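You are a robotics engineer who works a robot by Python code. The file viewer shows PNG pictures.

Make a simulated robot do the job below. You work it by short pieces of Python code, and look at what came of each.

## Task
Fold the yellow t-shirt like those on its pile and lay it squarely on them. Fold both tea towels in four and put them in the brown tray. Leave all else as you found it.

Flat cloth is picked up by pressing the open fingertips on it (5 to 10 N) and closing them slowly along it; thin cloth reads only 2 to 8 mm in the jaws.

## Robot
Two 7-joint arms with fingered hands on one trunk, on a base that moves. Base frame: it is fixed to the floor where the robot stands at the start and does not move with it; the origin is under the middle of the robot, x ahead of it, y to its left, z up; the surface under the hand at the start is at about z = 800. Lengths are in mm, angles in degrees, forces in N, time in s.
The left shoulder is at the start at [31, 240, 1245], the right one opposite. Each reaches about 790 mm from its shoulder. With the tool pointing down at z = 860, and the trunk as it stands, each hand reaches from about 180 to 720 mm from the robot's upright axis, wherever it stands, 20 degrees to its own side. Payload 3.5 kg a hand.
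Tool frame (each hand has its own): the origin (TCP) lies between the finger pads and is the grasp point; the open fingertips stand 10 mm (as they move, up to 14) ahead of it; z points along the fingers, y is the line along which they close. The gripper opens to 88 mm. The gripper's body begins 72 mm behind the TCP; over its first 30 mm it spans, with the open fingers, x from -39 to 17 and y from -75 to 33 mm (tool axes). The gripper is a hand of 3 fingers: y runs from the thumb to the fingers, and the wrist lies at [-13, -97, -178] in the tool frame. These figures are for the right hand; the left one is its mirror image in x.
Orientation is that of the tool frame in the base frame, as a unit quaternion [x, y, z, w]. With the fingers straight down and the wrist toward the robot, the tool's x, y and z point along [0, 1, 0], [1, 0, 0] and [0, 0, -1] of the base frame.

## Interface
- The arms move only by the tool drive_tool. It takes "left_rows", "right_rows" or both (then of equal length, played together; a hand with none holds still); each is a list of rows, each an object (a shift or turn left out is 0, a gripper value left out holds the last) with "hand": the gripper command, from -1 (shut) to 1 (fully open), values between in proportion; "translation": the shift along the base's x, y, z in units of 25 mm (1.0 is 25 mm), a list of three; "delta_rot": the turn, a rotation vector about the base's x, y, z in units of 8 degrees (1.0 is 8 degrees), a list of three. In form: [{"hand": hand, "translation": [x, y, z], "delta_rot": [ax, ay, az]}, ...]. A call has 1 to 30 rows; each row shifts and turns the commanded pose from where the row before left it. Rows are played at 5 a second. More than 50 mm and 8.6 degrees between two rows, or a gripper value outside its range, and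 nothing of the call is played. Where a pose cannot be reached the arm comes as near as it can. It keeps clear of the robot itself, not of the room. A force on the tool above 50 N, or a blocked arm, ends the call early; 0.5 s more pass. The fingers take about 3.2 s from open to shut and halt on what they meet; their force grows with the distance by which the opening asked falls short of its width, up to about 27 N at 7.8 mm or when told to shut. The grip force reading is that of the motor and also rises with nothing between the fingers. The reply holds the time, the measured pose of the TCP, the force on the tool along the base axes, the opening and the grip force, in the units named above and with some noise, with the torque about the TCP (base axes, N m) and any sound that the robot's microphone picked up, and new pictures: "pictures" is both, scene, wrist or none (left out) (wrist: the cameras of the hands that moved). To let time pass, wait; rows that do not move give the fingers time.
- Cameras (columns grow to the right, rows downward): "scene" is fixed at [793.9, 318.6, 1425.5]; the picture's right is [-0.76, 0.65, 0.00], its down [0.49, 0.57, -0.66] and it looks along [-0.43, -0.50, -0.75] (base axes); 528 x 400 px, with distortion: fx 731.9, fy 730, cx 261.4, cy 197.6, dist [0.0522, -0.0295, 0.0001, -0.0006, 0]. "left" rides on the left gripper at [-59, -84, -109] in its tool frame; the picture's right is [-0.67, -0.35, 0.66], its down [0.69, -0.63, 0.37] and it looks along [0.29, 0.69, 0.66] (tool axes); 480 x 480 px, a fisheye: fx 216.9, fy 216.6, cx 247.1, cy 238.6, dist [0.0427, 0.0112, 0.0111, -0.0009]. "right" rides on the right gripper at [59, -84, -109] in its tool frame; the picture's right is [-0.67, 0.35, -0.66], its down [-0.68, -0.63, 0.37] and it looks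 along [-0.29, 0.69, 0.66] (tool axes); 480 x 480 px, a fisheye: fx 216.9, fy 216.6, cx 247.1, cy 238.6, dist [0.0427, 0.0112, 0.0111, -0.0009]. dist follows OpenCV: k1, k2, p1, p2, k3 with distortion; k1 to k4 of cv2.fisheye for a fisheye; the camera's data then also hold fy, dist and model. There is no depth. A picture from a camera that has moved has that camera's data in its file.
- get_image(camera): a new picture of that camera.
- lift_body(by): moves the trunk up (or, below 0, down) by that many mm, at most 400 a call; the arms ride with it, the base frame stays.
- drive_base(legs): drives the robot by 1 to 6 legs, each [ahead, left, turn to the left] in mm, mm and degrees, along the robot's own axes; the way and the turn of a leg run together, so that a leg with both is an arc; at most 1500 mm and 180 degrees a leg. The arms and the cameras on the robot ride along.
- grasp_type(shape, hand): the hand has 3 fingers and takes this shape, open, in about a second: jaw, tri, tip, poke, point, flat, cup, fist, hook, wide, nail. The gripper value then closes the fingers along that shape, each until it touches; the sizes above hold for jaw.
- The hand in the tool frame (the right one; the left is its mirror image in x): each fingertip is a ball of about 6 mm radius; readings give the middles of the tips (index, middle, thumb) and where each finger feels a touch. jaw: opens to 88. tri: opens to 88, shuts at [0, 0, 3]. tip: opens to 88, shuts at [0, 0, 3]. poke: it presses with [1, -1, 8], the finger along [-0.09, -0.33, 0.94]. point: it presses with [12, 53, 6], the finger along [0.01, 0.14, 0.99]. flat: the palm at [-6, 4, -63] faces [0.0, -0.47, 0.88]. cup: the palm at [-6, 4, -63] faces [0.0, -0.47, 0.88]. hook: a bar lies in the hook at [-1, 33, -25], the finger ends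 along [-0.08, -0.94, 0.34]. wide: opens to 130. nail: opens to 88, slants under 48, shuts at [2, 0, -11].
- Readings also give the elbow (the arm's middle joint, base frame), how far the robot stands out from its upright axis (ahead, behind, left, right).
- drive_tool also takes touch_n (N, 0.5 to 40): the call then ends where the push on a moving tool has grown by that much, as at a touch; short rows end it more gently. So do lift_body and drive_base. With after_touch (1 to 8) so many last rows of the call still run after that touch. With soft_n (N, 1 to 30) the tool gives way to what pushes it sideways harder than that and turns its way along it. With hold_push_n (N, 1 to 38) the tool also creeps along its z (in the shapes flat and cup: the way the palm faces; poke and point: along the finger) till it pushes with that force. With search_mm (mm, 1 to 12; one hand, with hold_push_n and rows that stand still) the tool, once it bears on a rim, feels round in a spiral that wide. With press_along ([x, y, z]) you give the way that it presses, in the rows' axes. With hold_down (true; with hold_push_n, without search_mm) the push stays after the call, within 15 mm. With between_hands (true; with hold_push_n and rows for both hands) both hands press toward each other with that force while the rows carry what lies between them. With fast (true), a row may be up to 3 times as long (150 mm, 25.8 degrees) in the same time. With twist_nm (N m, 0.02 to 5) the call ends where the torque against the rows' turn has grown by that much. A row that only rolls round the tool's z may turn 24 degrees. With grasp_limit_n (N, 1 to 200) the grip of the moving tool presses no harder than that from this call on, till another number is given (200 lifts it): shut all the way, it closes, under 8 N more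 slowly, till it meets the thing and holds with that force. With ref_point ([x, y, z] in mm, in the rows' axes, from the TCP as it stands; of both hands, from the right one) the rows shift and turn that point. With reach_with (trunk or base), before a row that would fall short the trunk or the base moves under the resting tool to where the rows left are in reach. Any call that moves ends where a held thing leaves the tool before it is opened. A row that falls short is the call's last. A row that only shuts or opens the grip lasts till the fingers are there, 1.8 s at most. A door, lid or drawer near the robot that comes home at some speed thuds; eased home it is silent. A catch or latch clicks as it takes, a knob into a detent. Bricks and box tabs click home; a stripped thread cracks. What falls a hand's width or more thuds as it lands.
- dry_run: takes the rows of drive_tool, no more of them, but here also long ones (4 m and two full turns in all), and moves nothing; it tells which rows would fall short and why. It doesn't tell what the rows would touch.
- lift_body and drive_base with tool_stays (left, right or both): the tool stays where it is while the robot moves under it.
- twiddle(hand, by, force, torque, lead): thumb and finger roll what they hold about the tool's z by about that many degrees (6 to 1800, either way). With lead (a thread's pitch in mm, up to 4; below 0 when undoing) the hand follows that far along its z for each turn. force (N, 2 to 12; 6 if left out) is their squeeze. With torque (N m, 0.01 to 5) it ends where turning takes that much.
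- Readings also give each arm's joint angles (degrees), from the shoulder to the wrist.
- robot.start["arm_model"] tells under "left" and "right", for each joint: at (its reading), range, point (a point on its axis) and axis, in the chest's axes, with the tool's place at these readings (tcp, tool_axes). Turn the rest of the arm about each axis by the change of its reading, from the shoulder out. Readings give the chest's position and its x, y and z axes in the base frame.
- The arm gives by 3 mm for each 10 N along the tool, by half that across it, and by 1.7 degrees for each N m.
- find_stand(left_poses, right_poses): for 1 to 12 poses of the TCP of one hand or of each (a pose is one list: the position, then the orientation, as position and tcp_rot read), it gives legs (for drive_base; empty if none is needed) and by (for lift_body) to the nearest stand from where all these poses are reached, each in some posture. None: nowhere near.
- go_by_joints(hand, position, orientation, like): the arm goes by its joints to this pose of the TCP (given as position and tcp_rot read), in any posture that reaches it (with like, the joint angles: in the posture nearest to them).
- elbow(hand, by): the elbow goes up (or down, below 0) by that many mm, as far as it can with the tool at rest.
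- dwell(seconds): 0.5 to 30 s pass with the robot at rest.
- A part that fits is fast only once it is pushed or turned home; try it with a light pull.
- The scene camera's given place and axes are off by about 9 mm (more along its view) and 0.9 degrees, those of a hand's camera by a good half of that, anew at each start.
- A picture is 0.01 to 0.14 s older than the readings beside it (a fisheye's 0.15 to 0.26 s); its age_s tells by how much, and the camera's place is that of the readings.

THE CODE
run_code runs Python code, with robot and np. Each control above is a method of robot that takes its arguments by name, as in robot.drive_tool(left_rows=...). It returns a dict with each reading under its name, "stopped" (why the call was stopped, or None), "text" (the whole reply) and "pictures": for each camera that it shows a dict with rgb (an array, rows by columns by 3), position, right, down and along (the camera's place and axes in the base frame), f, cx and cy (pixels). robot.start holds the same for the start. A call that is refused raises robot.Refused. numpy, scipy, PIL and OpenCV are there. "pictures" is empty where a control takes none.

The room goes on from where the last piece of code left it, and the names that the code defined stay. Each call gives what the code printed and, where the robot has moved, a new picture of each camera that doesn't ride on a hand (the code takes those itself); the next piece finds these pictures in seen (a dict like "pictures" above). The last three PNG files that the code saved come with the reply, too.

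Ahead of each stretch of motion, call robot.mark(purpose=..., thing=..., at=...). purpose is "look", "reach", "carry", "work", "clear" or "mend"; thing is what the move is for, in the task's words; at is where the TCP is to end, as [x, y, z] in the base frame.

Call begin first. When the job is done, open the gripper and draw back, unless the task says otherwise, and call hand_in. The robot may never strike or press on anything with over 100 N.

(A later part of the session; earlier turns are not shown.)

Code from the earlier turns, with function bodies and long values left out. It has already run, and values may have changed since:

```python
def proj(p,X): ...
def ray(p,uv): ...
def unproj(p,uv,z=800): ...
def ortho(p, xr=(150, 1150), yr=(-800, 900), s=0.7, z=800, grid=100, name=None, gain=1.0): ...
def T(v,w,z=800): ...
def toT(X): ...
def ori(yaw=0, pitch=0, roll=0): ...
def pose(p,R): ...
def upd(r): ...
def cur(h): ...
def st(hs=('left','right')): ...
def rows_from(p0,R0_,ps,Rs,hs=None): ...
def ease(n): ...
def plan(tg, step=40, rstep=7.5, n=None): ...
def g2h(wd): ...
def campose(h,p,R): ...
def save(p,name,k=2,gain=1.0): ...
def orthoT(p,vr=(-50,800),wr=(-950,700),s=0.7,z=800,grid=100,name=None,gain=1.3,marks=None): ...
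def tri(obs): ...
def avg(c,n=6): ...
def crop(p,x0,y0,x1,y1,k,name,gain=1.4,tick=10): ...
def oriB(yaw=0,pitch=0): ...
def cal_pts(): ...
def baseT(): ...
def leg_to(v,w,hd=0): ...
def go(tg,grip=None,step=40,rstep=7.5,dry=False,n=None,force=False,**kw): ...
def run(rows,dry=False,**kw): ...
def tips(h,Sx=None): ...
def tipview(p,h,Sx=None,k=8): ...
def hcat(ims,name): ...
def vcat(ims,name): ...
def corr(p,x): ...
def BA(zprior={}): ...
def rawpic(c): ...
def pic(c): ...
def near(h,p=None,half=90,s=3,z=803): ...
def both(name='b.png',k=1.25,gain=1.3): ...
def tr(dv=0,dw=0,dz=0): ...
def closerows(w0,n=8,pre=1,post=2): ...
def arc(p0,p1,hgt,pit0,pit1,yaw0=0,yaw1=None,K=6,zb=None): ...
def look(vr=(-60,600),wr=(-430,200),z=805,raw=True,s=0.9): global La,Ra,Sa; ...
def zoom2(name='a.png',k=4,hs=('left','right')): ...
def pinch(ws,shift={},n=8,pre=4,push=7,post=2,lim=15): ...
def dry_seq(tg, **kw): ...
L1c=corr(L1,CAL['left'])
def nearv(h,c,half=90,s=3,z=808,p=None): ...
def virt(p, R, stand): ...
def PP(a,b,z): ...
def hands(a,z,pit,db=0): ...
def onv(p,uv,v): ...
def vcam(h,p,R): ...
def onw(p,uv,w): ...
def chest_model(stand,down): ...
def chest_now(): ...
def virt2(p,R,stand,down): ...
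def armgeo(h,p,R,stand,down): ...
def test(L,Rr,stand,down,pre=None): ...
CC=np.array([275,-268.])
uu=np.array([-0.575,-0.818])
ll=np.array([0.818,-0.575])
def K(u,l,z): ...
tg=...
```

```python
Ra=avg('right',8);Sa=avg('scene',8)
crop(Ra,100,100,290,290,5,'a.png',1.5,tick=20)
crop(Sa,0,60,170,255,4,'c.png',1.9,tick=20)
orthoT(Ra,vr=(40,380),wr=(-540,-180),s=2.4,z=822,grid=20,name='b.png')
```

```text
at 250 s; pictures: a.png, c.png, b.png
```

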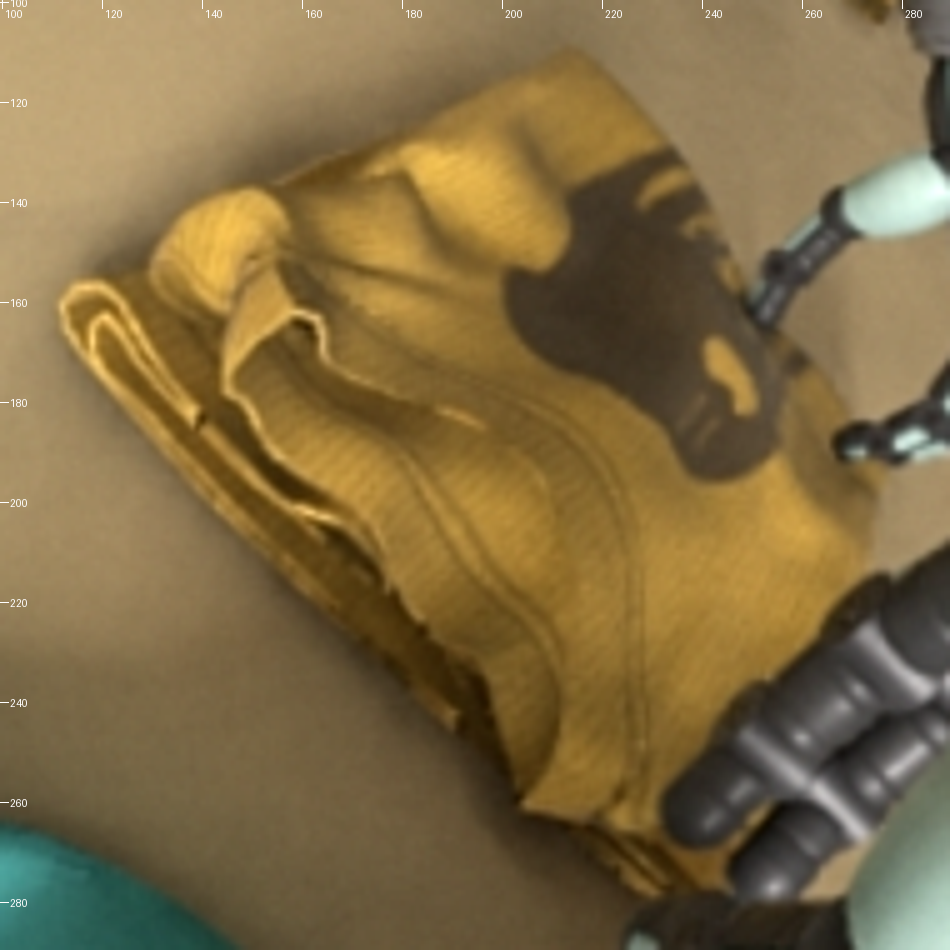

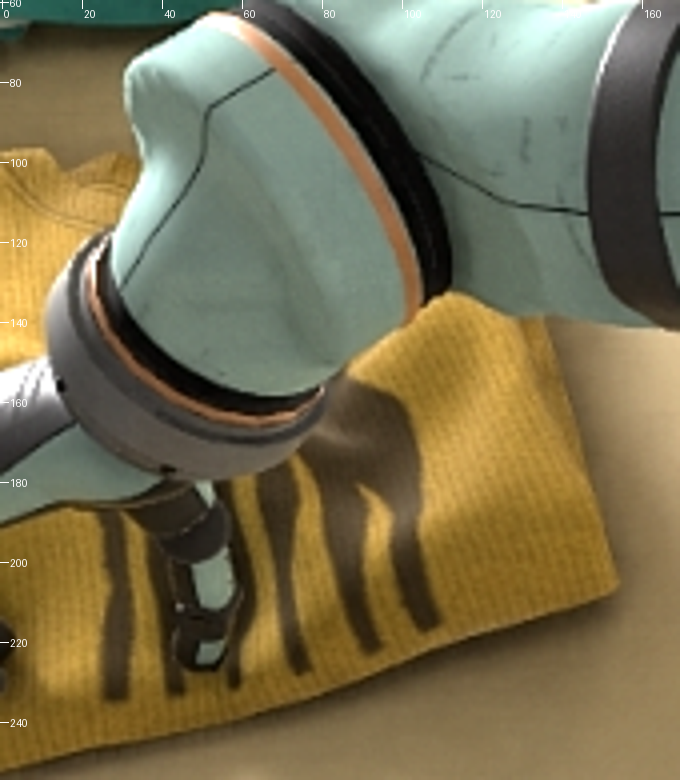

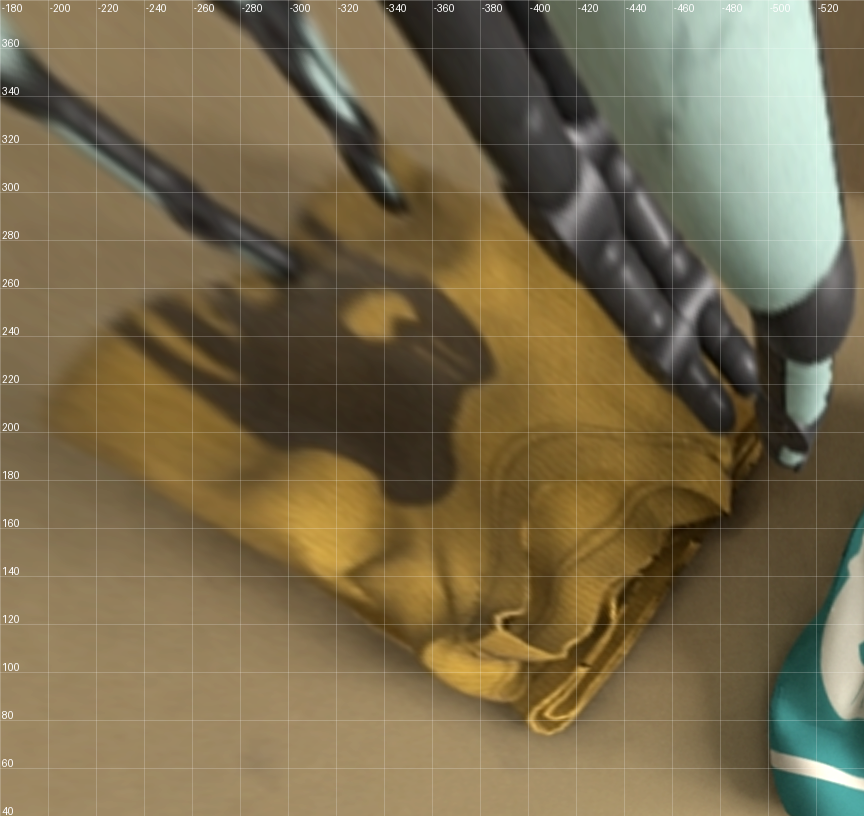

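```python
go({'right':[(K(200,-20,880),ori(55,8)),(K(150,-62,860),ori(55,10)),(K(155,-64,834),ori(55,10)),(K(200,-66,827),ori(55,10)),(K(252,-68,823),ori(55,8)),(K(255,-66,868),ori(55,5))]},step=15); st(); both()
```

```text
DRY 25 ['every row is in reach']
left T [ 301.  -304.5  817.6] base [ 662.  -233.4  817.6] F [1.0, -1.3, 5.3] w 41.7 gf 0.0 J [69.5, 7.3, -75.5, 60.9, 62.6, -49.4, 39.0] elbT [ 117.   26. 1071.]
right T [  74.3 -438.8  868.6] base [ 469.1 -412.9  868.6] F [-0.7, -0.6, -2.5] w 6.9 gf 0.1 J [58.8, 100.1, -105.1, 135.9, 3.5, -6.2, 59.6] elbT [ -96. -694. 1251.]
stopped: None | clock 256.1 | base [137.8, -201.7, 12.1] | chest [137.0, -204.3, 1200.5] [-276.0, 179.0]
at 256 s; pictures: scene, b.png
```

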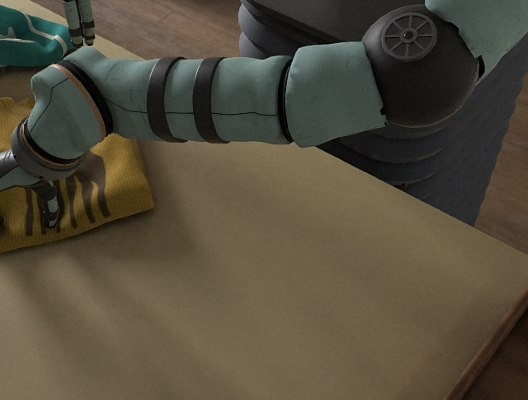

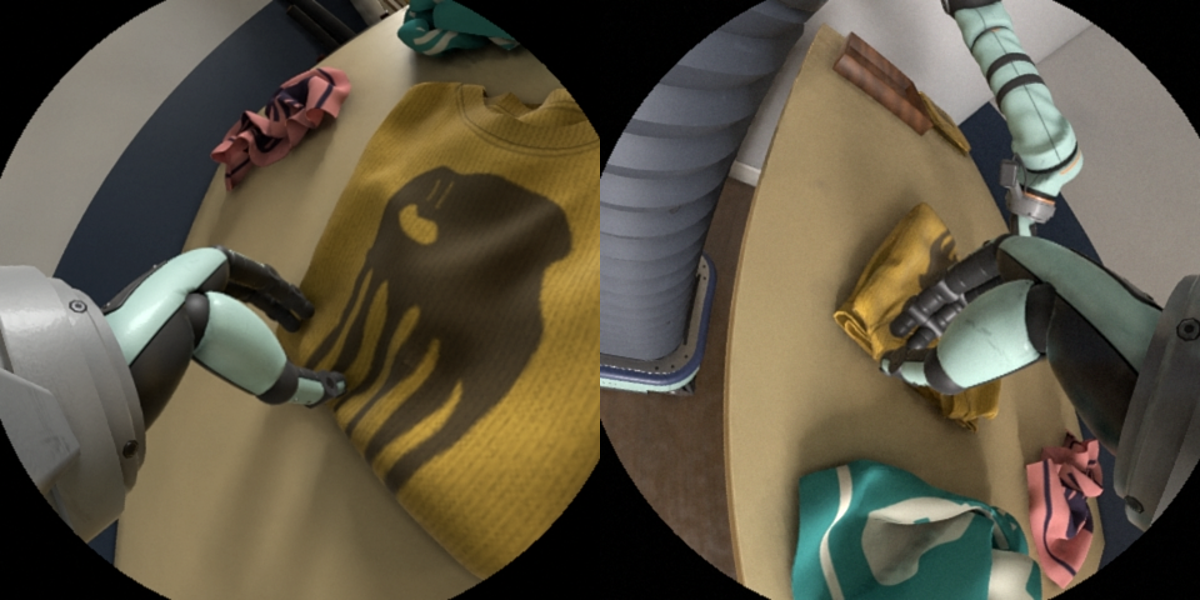

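```python
robot.mark(purpose='reach',thing='folded yellow t-shirt, corners of the crease',at=list(K(25,-75,860)))
tg={'left':[(K(15,40,865),ori(-52)),(K(10,-40,880),ori(-58,5)),(K(25,-75,868),ori(-61,7))],'right':[(K(220,-30,890),ori(50,5)),(K(120,50,890),ori(40,0)),(K(18,62,868),ori(35,-7))]}
go(tg,grip={'left':36,'right':36},step=28)
r=upd(robot.drive_base(legs=[leg_to(-200,-160,30)],tool_stays='both')); print(r['stopped'],baseT()); st()
look(vr=(40,420),wr=(-540,-140),z=815,s=1.4)
```

```text
DRY 11 ['every row is in reach']
STOPPED stopped in row 4 (left hand): the held thing left the tool; the commanded pose is now the measured one
None (np.float64(-198.3559524556703), np.float64(-161.9618971406666), np.float64(14.899999999999999))
left T [ 295.7 -299.3  866.7] base [ 655.7 -229.4  866.7] F [0.7, -0.3, -2.1] w 34.6 gf 0.0 J [77.5, -10.0, -71.1, 46.7, 76.9, -51.4, 17.9] elbT [  63.    7. 1098.]
right T [ 141.1 -427.7  889.2] base [ 532.  -387.8  889.2] F [0.7, 3.2, -0.8] w 34.6 gf 0.1 J [53.8, 114.0, -105.3, 139.4, -31.6, -11.9, 107.4] elbT [ -18. -659. 1293.]
stopped: None | clock 260.6 | base [143.7, -200.5, 27.2] | chest [140.8, -204.4, 1200.5] [-276.0, 178.0]
at 261 s; pictures: scene, a.png, c.png, b.png
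```

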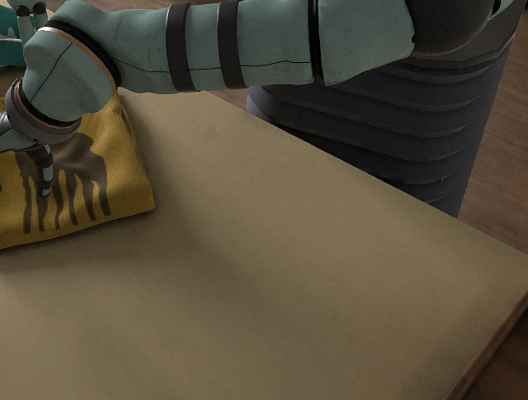

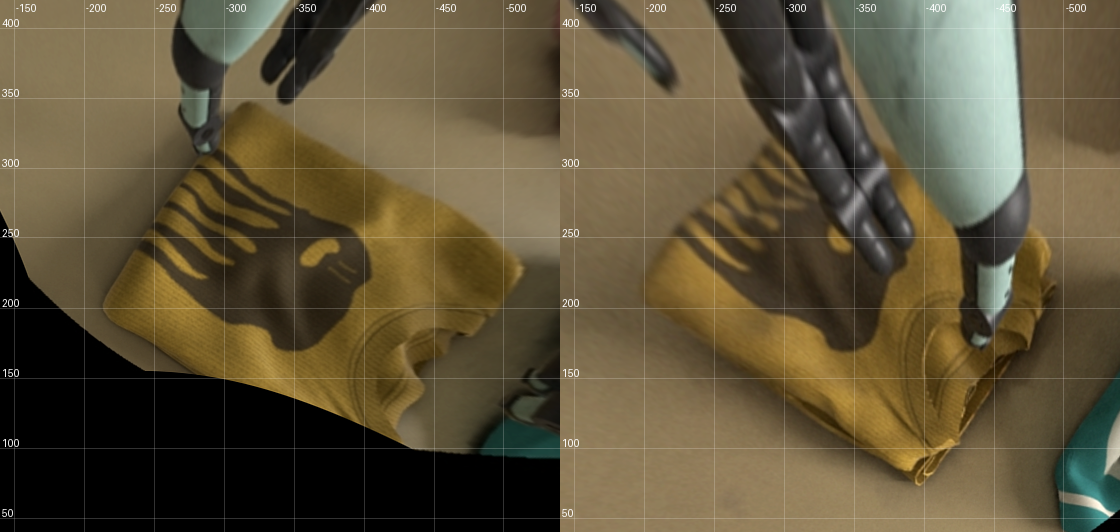

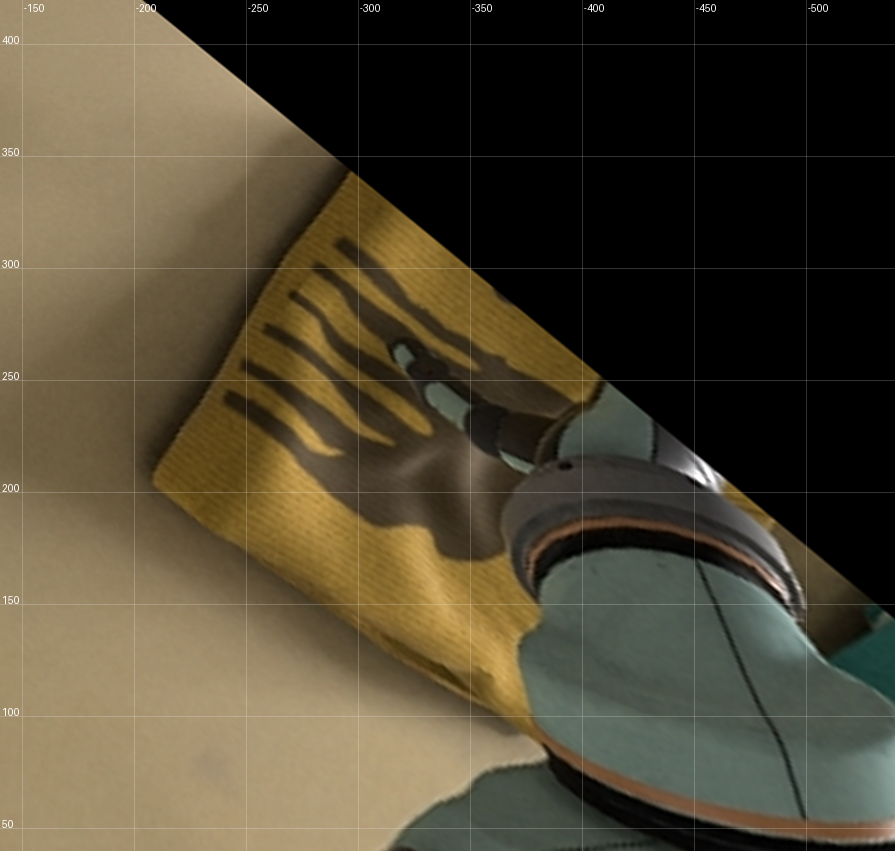

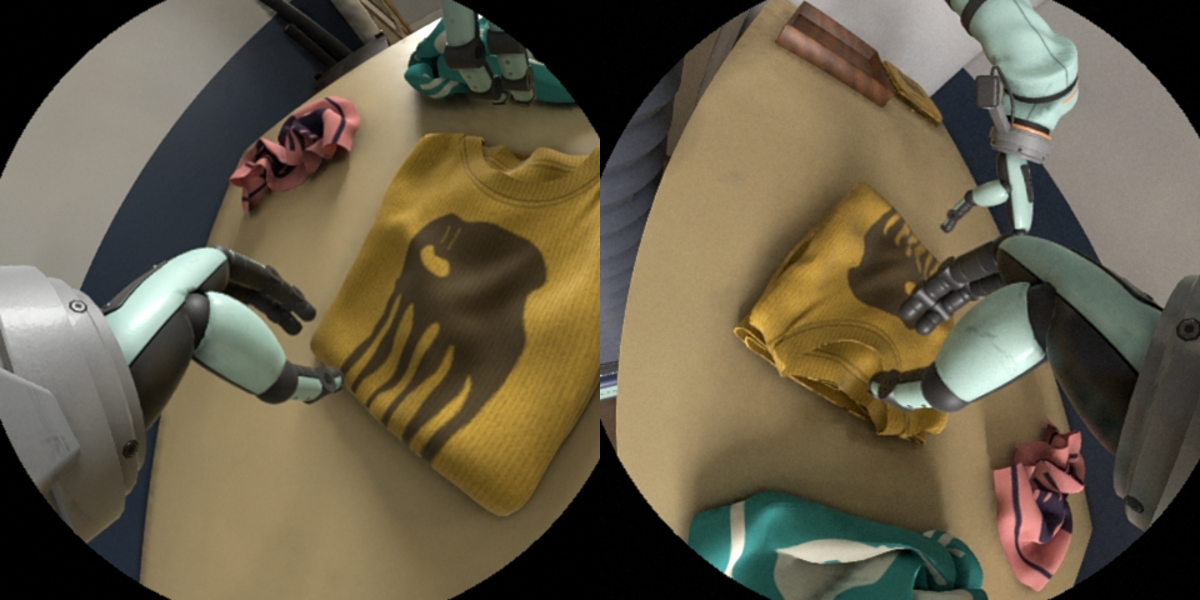

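```python
_go2=go
def go(*a,**k):
    r=_go2(*a,**k)
    if not k.get('dry') and r.get('stopped'): st(); raise RuntimeError('stopped: '+r['stopped'])
    return r
tg={'left':[(K(10,-30,882),ori(-58,5)),(K(25,-75,868),ori(-61,7))],'right':[(K(120,50,890),ori(40,0)),(K(18,62,868),ori(35,-7))]}
go(tg,step=28); st()
r=upd(robot.drive_base(legs=[leg_to(-200,-160,30)],tool_stays='both')); print(r['stopped'],baseT()); st()
hcat([nearv('left',(205,-245),z=812),nearv('right',(315,-315),z=812)],'a.png'); both()
```

```text
DRY 8 ['every row is in reach']
left T [ 198.2 -244.9  868.1] base [ 548.8 -197.1  868.1] F [-0.6, -2.7, -1.2] w 34.6 gf 0.1 J [67.7, 12.9, -77.8, 91.2, 60.7, -51.6, 35.4] elbT [  54.  134. 1067.]
right T [ 315.1 -318.   867.8] base [ 678.6 -243.6  867.8] F [-0.4, -1.3, 0.6] w 34.6 gf 0.1 J [74.9, 77.5, -98.6, 112.0, 62.7, -39.4, 63.4] elbT [ 141. -575. 1222.]
stopped: None | clock 262.6 | base [143.7, -200.5, 27.2] | chest [141.1, -203.1, 1200.4] [-276.0, 178.0]
None (np.float64(-202.79894538512357), np.float64(-160.27672242306951), np.float64(29.499999999999996))
left T [ 198.9 -246.2  868.4] base [ 549.8 -198.2  868.4] F [-0.8, -0.4, -1.1] w 34.6 gf 0.2 J [73.5, -3.7, -80.3, 74.7, 74.4, -45.7, 15.5] elbT [  -2.  106. 1079.]
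right T [ 314.8 -319.9  867.8] base [ 678.7 -245.5  867.8] F [-1.2, 1.2, 0.8] w 34.6 gf 0.1 J [61.9, 99.3, -96.7, 122.7, 47.6, -33.4, 75.4] elbT [ 163. -559. 1254.]
stopped: None | clock 265.3 | base [139.0, -199.8, 41.8] | chest [139.5, -202.7, 1200.4] [-276.0, 178.0]
at 265 s; pictures: scene, a.png, b.png
```

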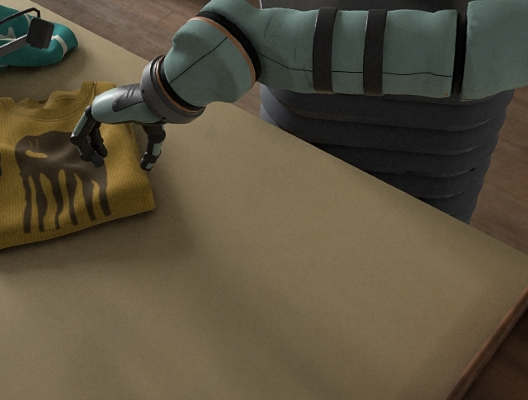

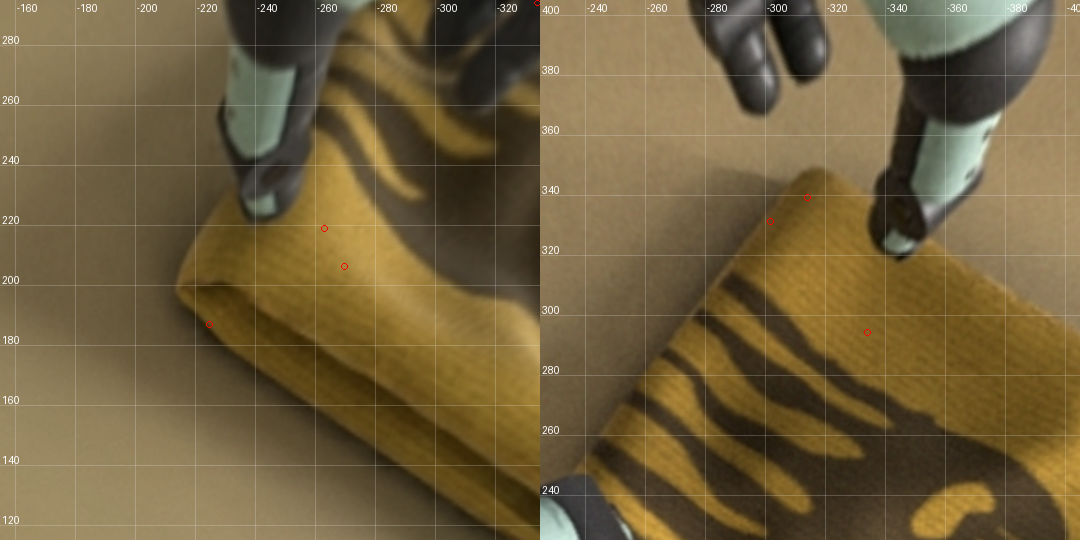

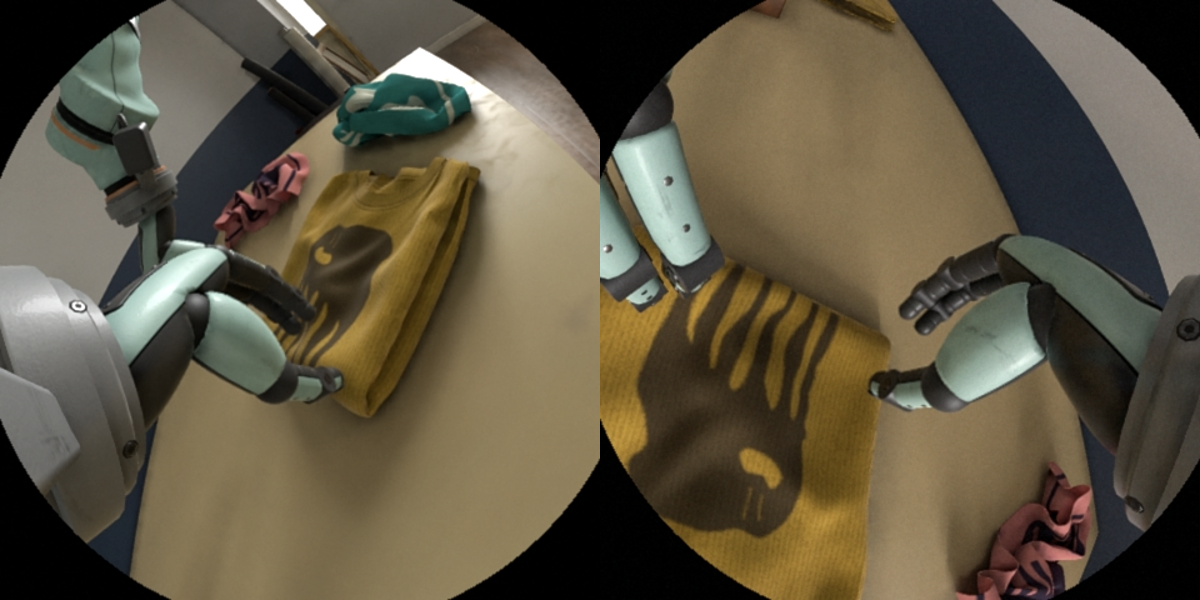

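```python
go({'left':[(T(192,-248,845),ori(-61,7)),(T(192,-248,818),ori(-61,7))],'right':[(T(316,-311,845),ori(35,-7)),(T(316,-311,818),ori(35,-7))]},step=11)
robot.mark(purpose='work',thing='folded yellow t-shirt, pinch the crease',at=list(T(195,-254,814)))
r=pinch({'left':35,'right':35},{'left':7,'right':-7},n=8,push=7,lim=15); zoom2(); both()
```

```text
DRY 5 ['every row is in reach']
left T [ 195.2 -255.1  814. ] base [ 548.1 -207.7  814. ] F [0.3, -1.6, 7.1] w 12.2 gf 14.9 J [73.3, -8.1, -90.0, 65.0, 75.0, -33.0, 10.6] elbT [  -3.   81. 1073.]
right T [ 308.8 -313.9  812.8] base [ 671.6 -240.9  812.8] F [-0.9, 1.7, 6.2] w 10.7 gf 15.2 J [52.6, 91.0, -93.9, 116.6, 33.8, -32.2, 85.4] elbT [ 181. -547. 1214.]
stopped: None | clock 271.7 | base [139.0, -199.8, 41.8] | chest [137.0, -202.2, 1201.2] [-276.0, 178.0]
left [[-5.2, 10.4, 3.5], [10.0, 10.6, 1.3], [-0.3, -6.2, 0.5]]
right [[5.1, 9.4, 3.3], [-10.1, 12.0, 3.2], [0.2, -5.2, 1.6]]
at 272 s; pictures: scene, a.png, b.png
```

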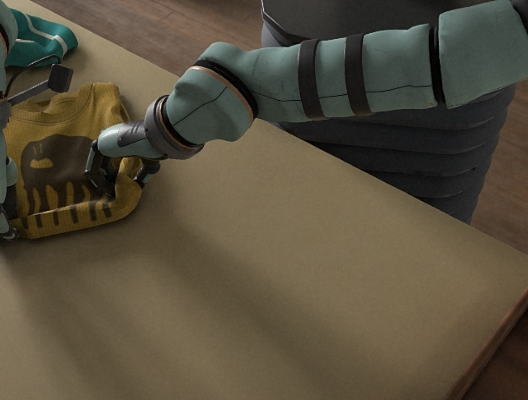

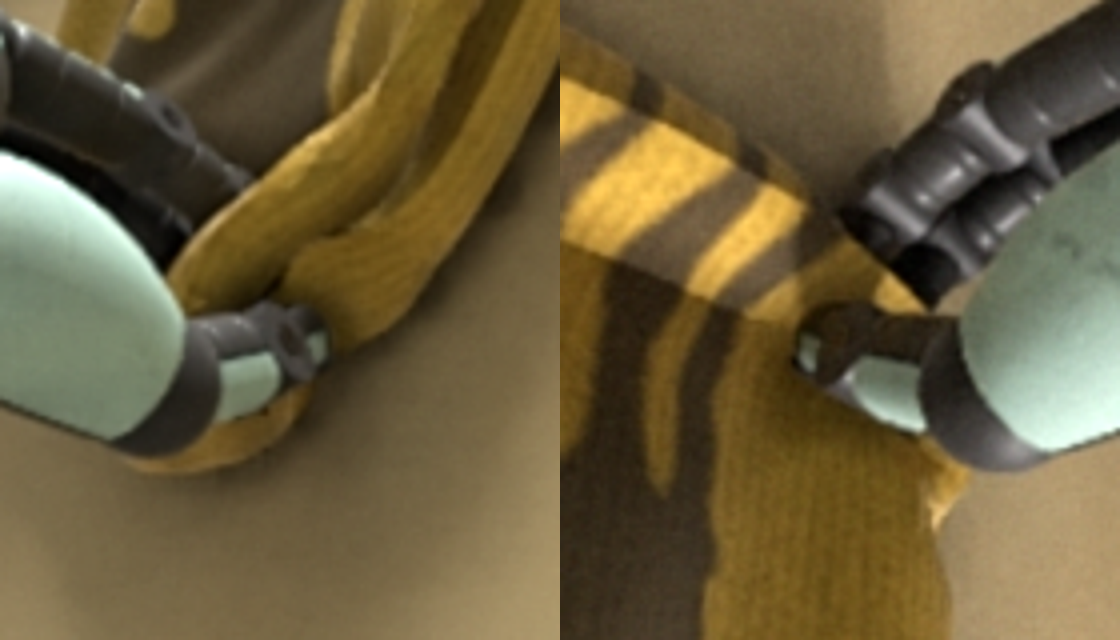

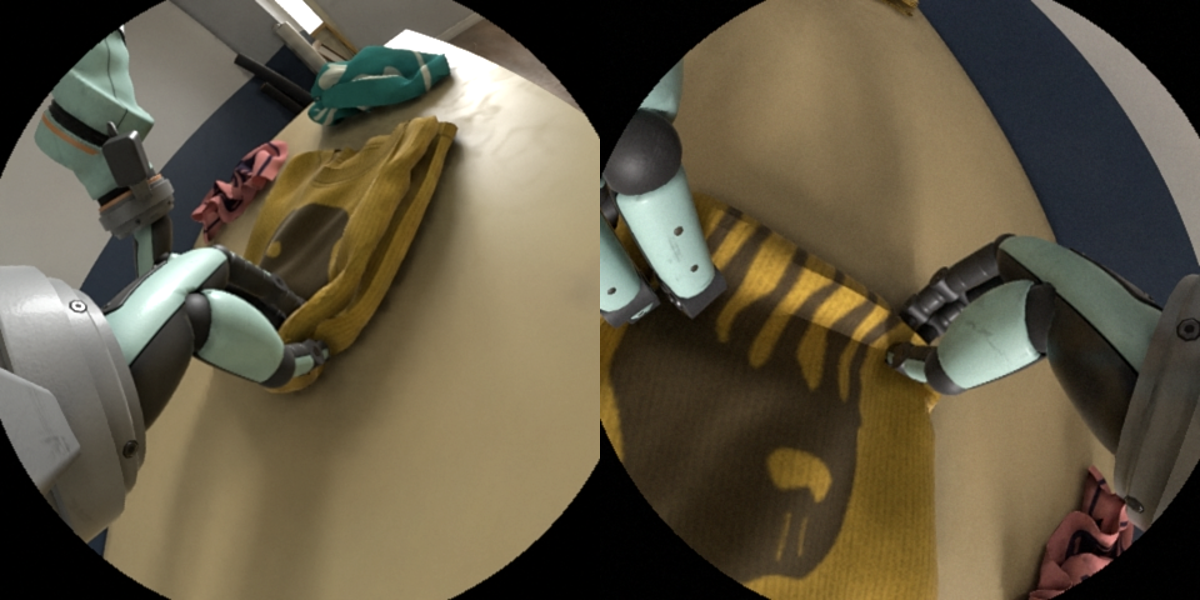

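```python
def carry(cv,cw,th,z,pl=7,pr=0):
    c=np.array([np.cos(np.radians(th)),np.sin(np.radians(th))]);l=np.array([c[1],-c[0]]);C=np.array([cv,cw])
    a=C+84*c-70*l;b=C+97*c+55*l;d=th-55
    return {'left':(T(a[0],a[1],z),ori(-61+d,pl)),'right':(T(b[0],b[1],z),ori(35+0.62*d,pr))}
def seq2tg(seq): return {h:[s[h] for s in seq] for h in('left','right')}
C0=CC+117*uu; print(C0,{h:np.round(toT(v[0])) for h,v in carry(*C0,55,814).items()})
robot.mark(purpose='carry',thing='folded yellow t-shirt to its pile',at=list(carry(485,416,96.5,850)['right'][0]))
go(seq2tg([carry(C0[0]+12,C0[1]+16,55,835,7,0)]),step=12)
r=upd(robot.lift_body(by=-105,tool_stays='both')); st()
path=[carry(310,-225,54,840,8,8),carry(400,-115,57,842,8,16),carry(455,-30,68,845,8,22),carry(480,15,80,850,8,26)]
go(seq2tg(path),step=22,dry=True)
```

```text
[ 207.725 -363.706] {'left': array([ 199., -255.,  814.]), 'right': array([ 308., -316.,  814.])}
DRY 3 ['every row is in reach']
left T [ 210.7 -238.7  831.3] base [ 559.7 -188.3  831.3] F [-1.6, -2.3, -0.2] w 11.7 gf 14.8 J [93.4, 2.4, -80.1, 87.4, 76.5, -49.9, 32.6] elbT [  55.  136. 1029.]
right T [ 320.6 -301.2  833.3] base [ 680.4 -226.   833.3] F [-0.3, -1.6, -0.5] w 8.2 gf 15.4 J [58.9, 117.0, -80.7, 138.1, 43.9, -32.7, 80.9] elbT [ 139. -564. 1194.]
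stopped: None | clock 275.9 | base [139.1, -199.8, 41.8] | chest [167.8, -176.4, 1090.2] [-171.0, 283.0]
DRY 22 ['left hand would fall short: row 16, 17 (row 16: the arm is stretched; short by 4.0 mm and 0.0 degrees; another posture of the arm reaches the last pose; with reach_with the robot looks for a place from which the rows are in reach)']
at 276 s; pictures: scene
```

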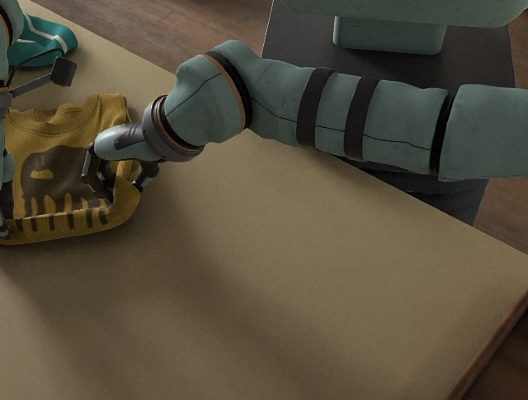

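```python
path=[carry(310,-225,54,840,12,8),carry(395,-115,58,842,18,16),carry(450,-30,70,845,18,22),carry(478,15,82,850,16,26)]
go(seq2tg(path),step=22); st(); look(vr=(250,700),wr=(-250,600),z=815,s=0.68)
```

```text
DRY 22 ['every row is in reach']
left T [420.8 108.  850. ] base [691.1 195.2 850. ] F [-0.7, -2.2, -3.0] w 11.5 gf 15.1 J [85.9, 19.7, -60.9, 46.5, 111.6, -46.6, -23.9] elbT [  22.  229. 1022.]
right T [546.4 103.5 848.8] base [814.8 217.5 848.8] F [-2.5, 1.7, 0.7] w 8.2 gf 14.8 J [86.9, 41.8, -84.8, 55.3, 55.6, -14.4, 49.1] elbT [ 291. -261. 1054.]
stopped: None | clock 281.5 | base [139.0, -199.8, 41.8] | chest [168.1, -173.9, 1090.5] [-171.0, 283.0]
at 282 s; pictures: scene, a.png, c.png, b.png
```

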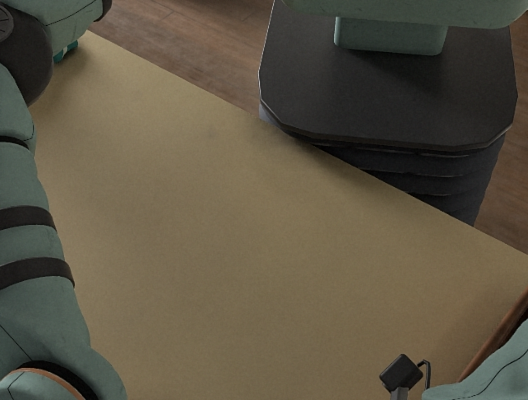

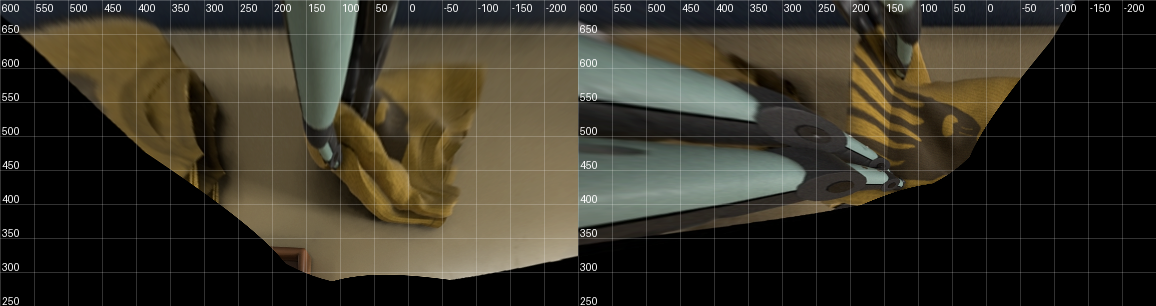

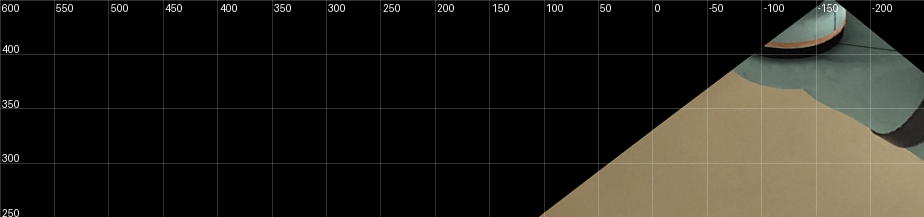

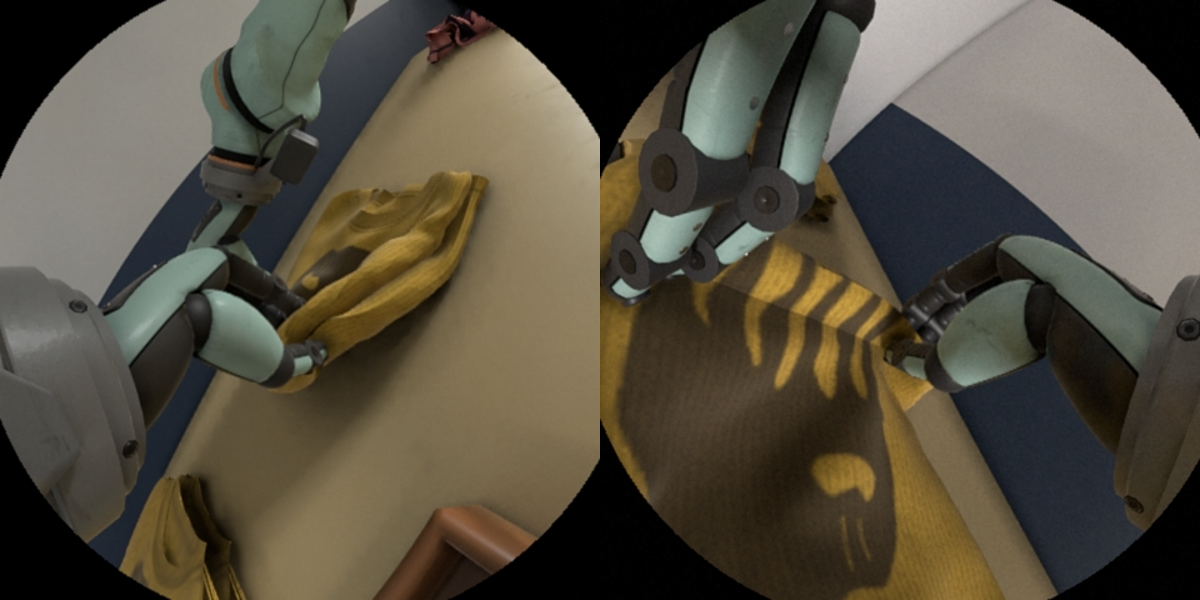

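```python
Lp=avg('left',6); crop(Lp,90,370,210,480,8,'a.png',2.0)
go(seq2tg([carry(483,22,92,880,12,27)]),step=14)
r=upd(robot.elbow(hand='left',by=-110)); st(); both()
```

```text
DRY 3 ['every row is in reach']
left T [409.2 103.6 878.7] base [680.7 188.4 878.7] F [-0.9, -3.2, -1.0] w 11.2 gf 15.0 J [73.2, 7.4, -21.1, 60.3, 66.8, -74.9, 3.6] elbT [ 14. 189. 958.]
right T [534.  121.2 879.2] base [798.9 232.2 879.2] F [-1.4, 0.8, 0.2] w 8.2 gf 15.3 J [102.4, 40.3, -113.9, 55.1, 73.6, 2.2, 45.0] elbT [ 288. -234. 1116.]
stopped: None | clock 285.3 | base [139.0, -199.8, 41.8] | chest [168.3, -174.0, 1090.1] [-171.0, 283.0]
at 285 s; pictures: scene, a.png, b.png
```

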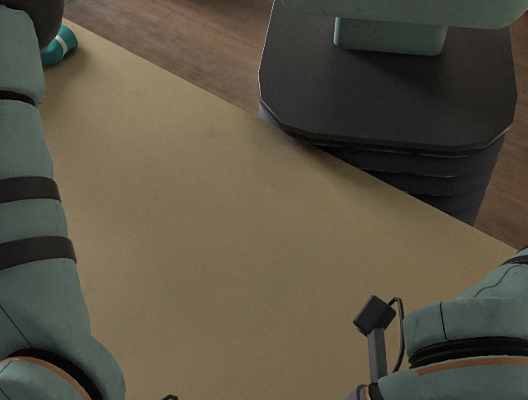

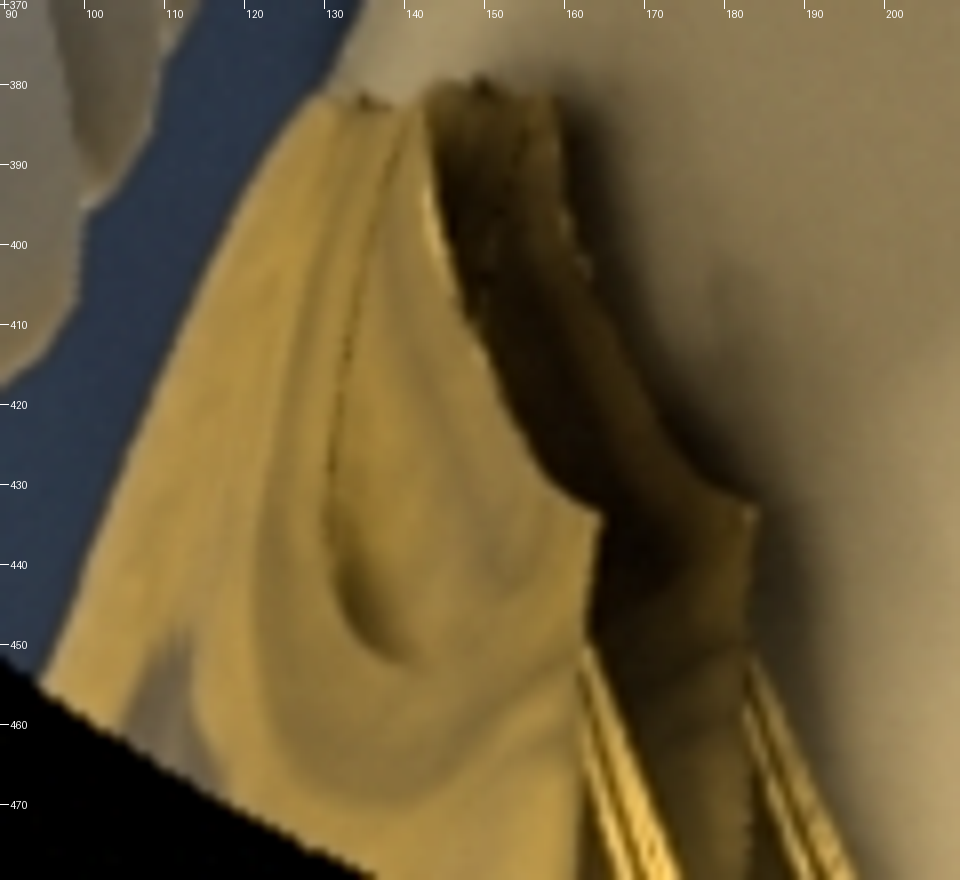

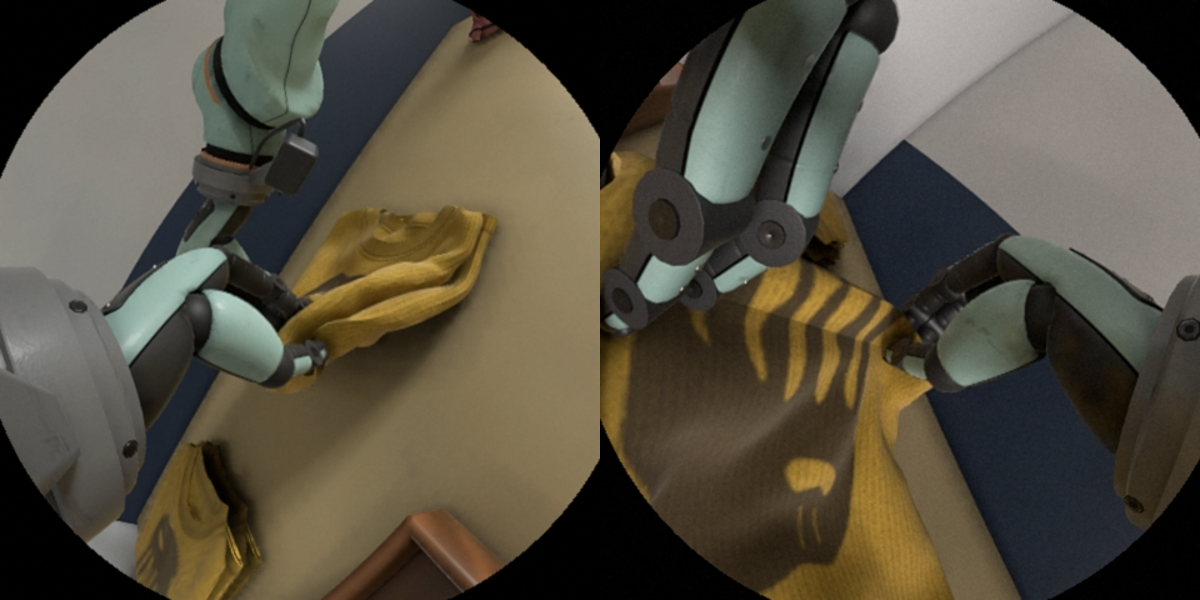

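```python
print('pile neck near top',tri([(L1c,(405,208)),(Lp,(164.5,433.5))]),'neck far top',tri([(L1c,(374,165)),(Lp,(141,382))]))
go(seq2tg([carry(484,30,94,908,3,27)]),step=14); st()
v0,w0,h0=baseT()
r=upd(robot.drive_base(legs=[leg_to(v0,w0+240,h0)])); print(r['stopped'],baseT()); st(); both()
```

```text
pile neck near top (array([454.26950819, 282.41357063, 826.38837488]), [1.4, 1.4]) neck far top (array([557.73003061, 297.04111717, 831.03861817]), [1.5, 1.5])
DRY 3 ['every row is in reach']
left T [408.3 108.7 909.2] base [678.8 193.2 909.2] F [0.5, -2.9, -3.3] w 9.8 gf 14.6 J [82.4, 8.3, -24.6, 53.8, 71.0, -84.6, 12.7] elbT [  35.  188. 1004.]
right T [532.1 129.8 909.1] base [795.2 240.2 909.1] F [-2.6, 1.1, -2.4] w 8.2 gf 15.4 J [111.3, 37.0, -129.4, 54.8, 71.8, 9.3, 57.1] elbT [ 277. -212. 1153.]
stopped: None | clock 287.2 | base [139.0, -199.8, 41.8] | chest [168.2, -173.8, 1090.5] [-171.0, 283.0]
None (np.float64(-209.65293329199025), np.float64(73.03901397242637), np.float64(30.099999999999998))
left T [403.6 349.1 909.6] base [623.  427.1 909.6] F [-0.2, -2.1, -0.4] w 9.6 gf 14.7 J [82.7, 8.2, -24.6, 53.4, 71.2, -84.9, 12.8] elbT [  30.  425. 1005.]
right T [527.5 371.2 908.7] base [739.3 475.1 908.7] F [-1.2, 0.8, 0.1] w 8.2 gf 15.1 J [111.3, 36.9, -129.5, 54.7, 71.7, 9.3, 57.2] elbT [ 273.   28. 1152.]
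stopped: None | clock 289.6 | base [82.6, 26.7, 42.4] | chest [114.4, 57.5, 1090.5] [-171.0, 283.0]
at 290 s; pictures: scene, b.png
```

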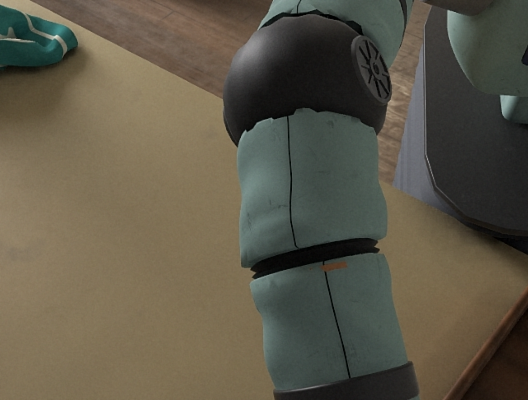

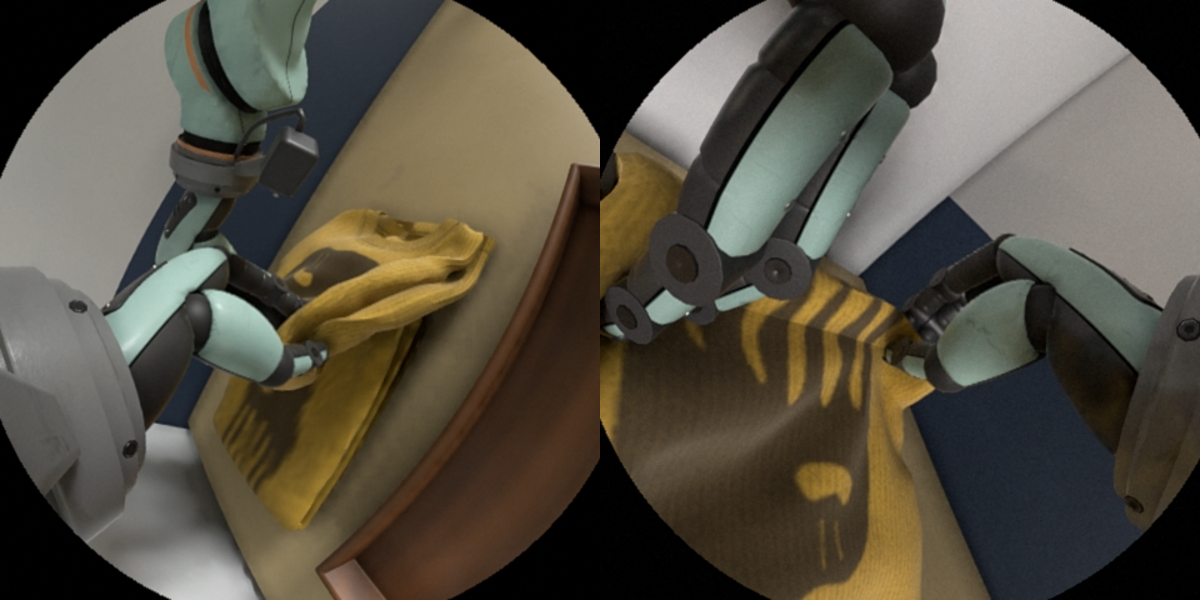

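```python
Lq=avg('left',6); crop(Lq,150,150,410,470,3,'a.png',1.7,tick=20)
orthoT(Lq,vr=(300,700),wr=(130,660),s=2,z=832,grid=50,name='b.png',gain=1.5)
print('wall foot/ table end',toT(unproj(Lq,[(190/1.25,428/1.25),(203/1.25,470/1.25),(262/1.25,595/1.25)],800)))
print('pile near-left',tri([(L1c,(293,288)),(Lq,(241,422))]),'far-left',tri([(L1c,(271,209)),(Lq,(172,334))]))
```

```text
wall foot/ table end [[675.28097018 641.96806068 800.        ]
 [579.21426899 646.63615041 800.        ]
 [372.97143562 640.90314142 800.        ]]
pile near-left (array([383.65680422, 508.70235514, 821.90498909]), [0.4, 0.4]) far-left (array([569.04560648, 531.06410847, 832.85652984]), [1.4, 1.4])
at 294 s; pictures: a.png, b.png
```

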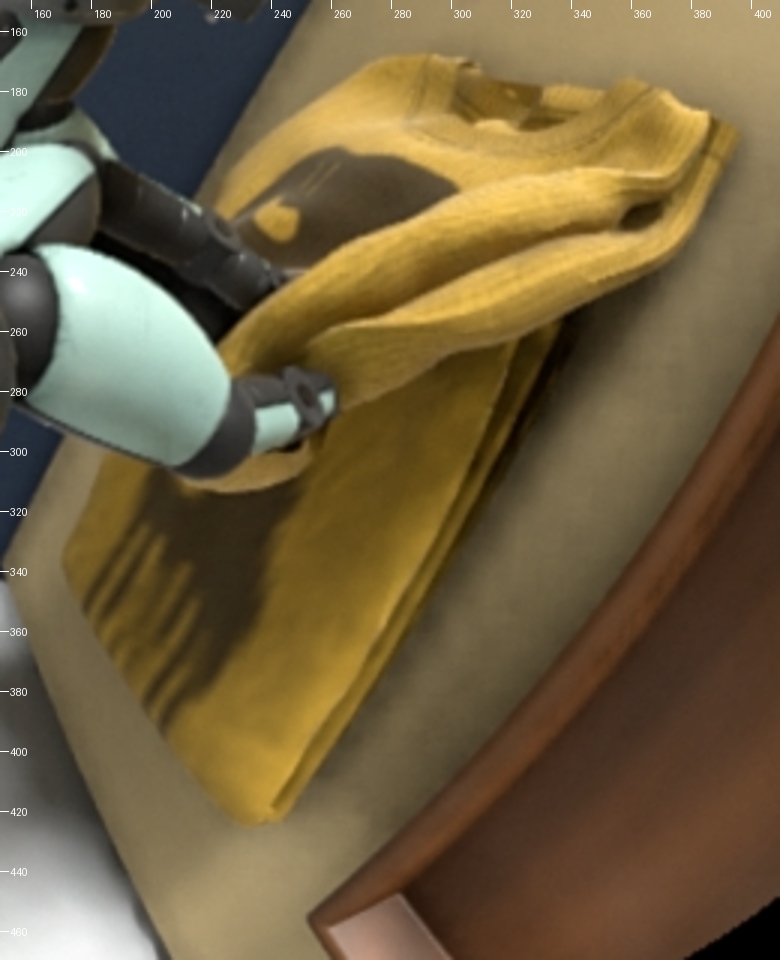

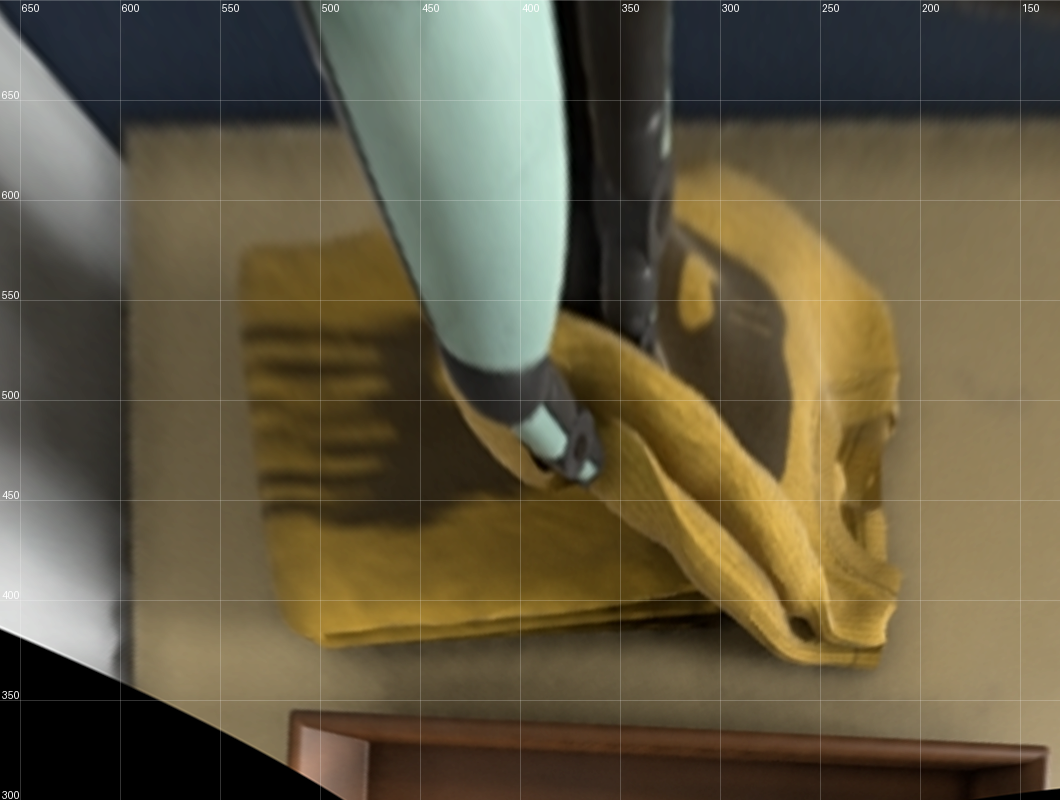

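```python
v0,w0,h0=baseT()
r=upd(robot.drive_base(legs=[leg_to(-203,w0+65,30)])); print(r['stopped'],baseT()); st()
cw=toT(cur('right')[0])[1]-102.6
go(seq2tg([carry(488,cw+12,96.5,866,4,28)]),step=12); st()
cw=toT(cur('right')[0])[1]-102.6; print('centre w',cw)
Lq=avg('left',4); orthoT(Lq,vr=(300,700),wr=(130,660),s=2,z=836,grid=50,name='b.png',gain=1.5); both('a.png')
```

```text
None (np.float64(-199.16985967804678), np.float64(145.0589776464289), np.float64(29.999999999999996))
left T [409.5 414.8 909.7] base [614.7 492.5 909.7] F [-0.4, -1.5, -0.6] w 9.6 gf 15.7 J [82.7, 8.2, -24.6, 53.5, 71.2, -85.0, 12.9] elbT [  36.  491. 1005.]
right T [533.3 437.  908.7] base [731.  540.6 908.7] F [-1.3, 3.3, -0.7] w 8.2 gf 15.0 J [111.3, 37.0, -129.5, 54.8, 71.8, 9.3, 57.1] elbT [ 279.   94. 1153.]
stopped: None | clock 299.0 | base [77.5, 99.3, 42.3] | chest [106.2, 123.3, 1090.4] [-171.0, 283.0]
DRY 4 ['every row is in reach']
left T [409.6 421.7 865.1] base [613.4 499.3 865.1] F [1.2, -4.2, 0.8] w 9.4 gf 14.3 J [78.0, 7.8, -25.9, 53.0, 66.8, -78.0, 10.3] elbT [ 26. 492. 982.]
right T [531.3 448.4 865.8] base [726.6 551.3 865.8] F [-1.5, 1.7, 3.0] w 8.2 gf 15.4 J [102.0, 34.1, -120.0, 47.7, 67.6, 9.1, 52.5] elbT [ 282.   99. 1104.]
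stopped: None | clock 300.9 | base [77.5, 99.1, 42.3] | chest [105.6, 122.5, 1090.9] [-171.0, 283.0]
centre w 345.80555356008074
at 301 s; pictures: scene, b.png, a.png
```

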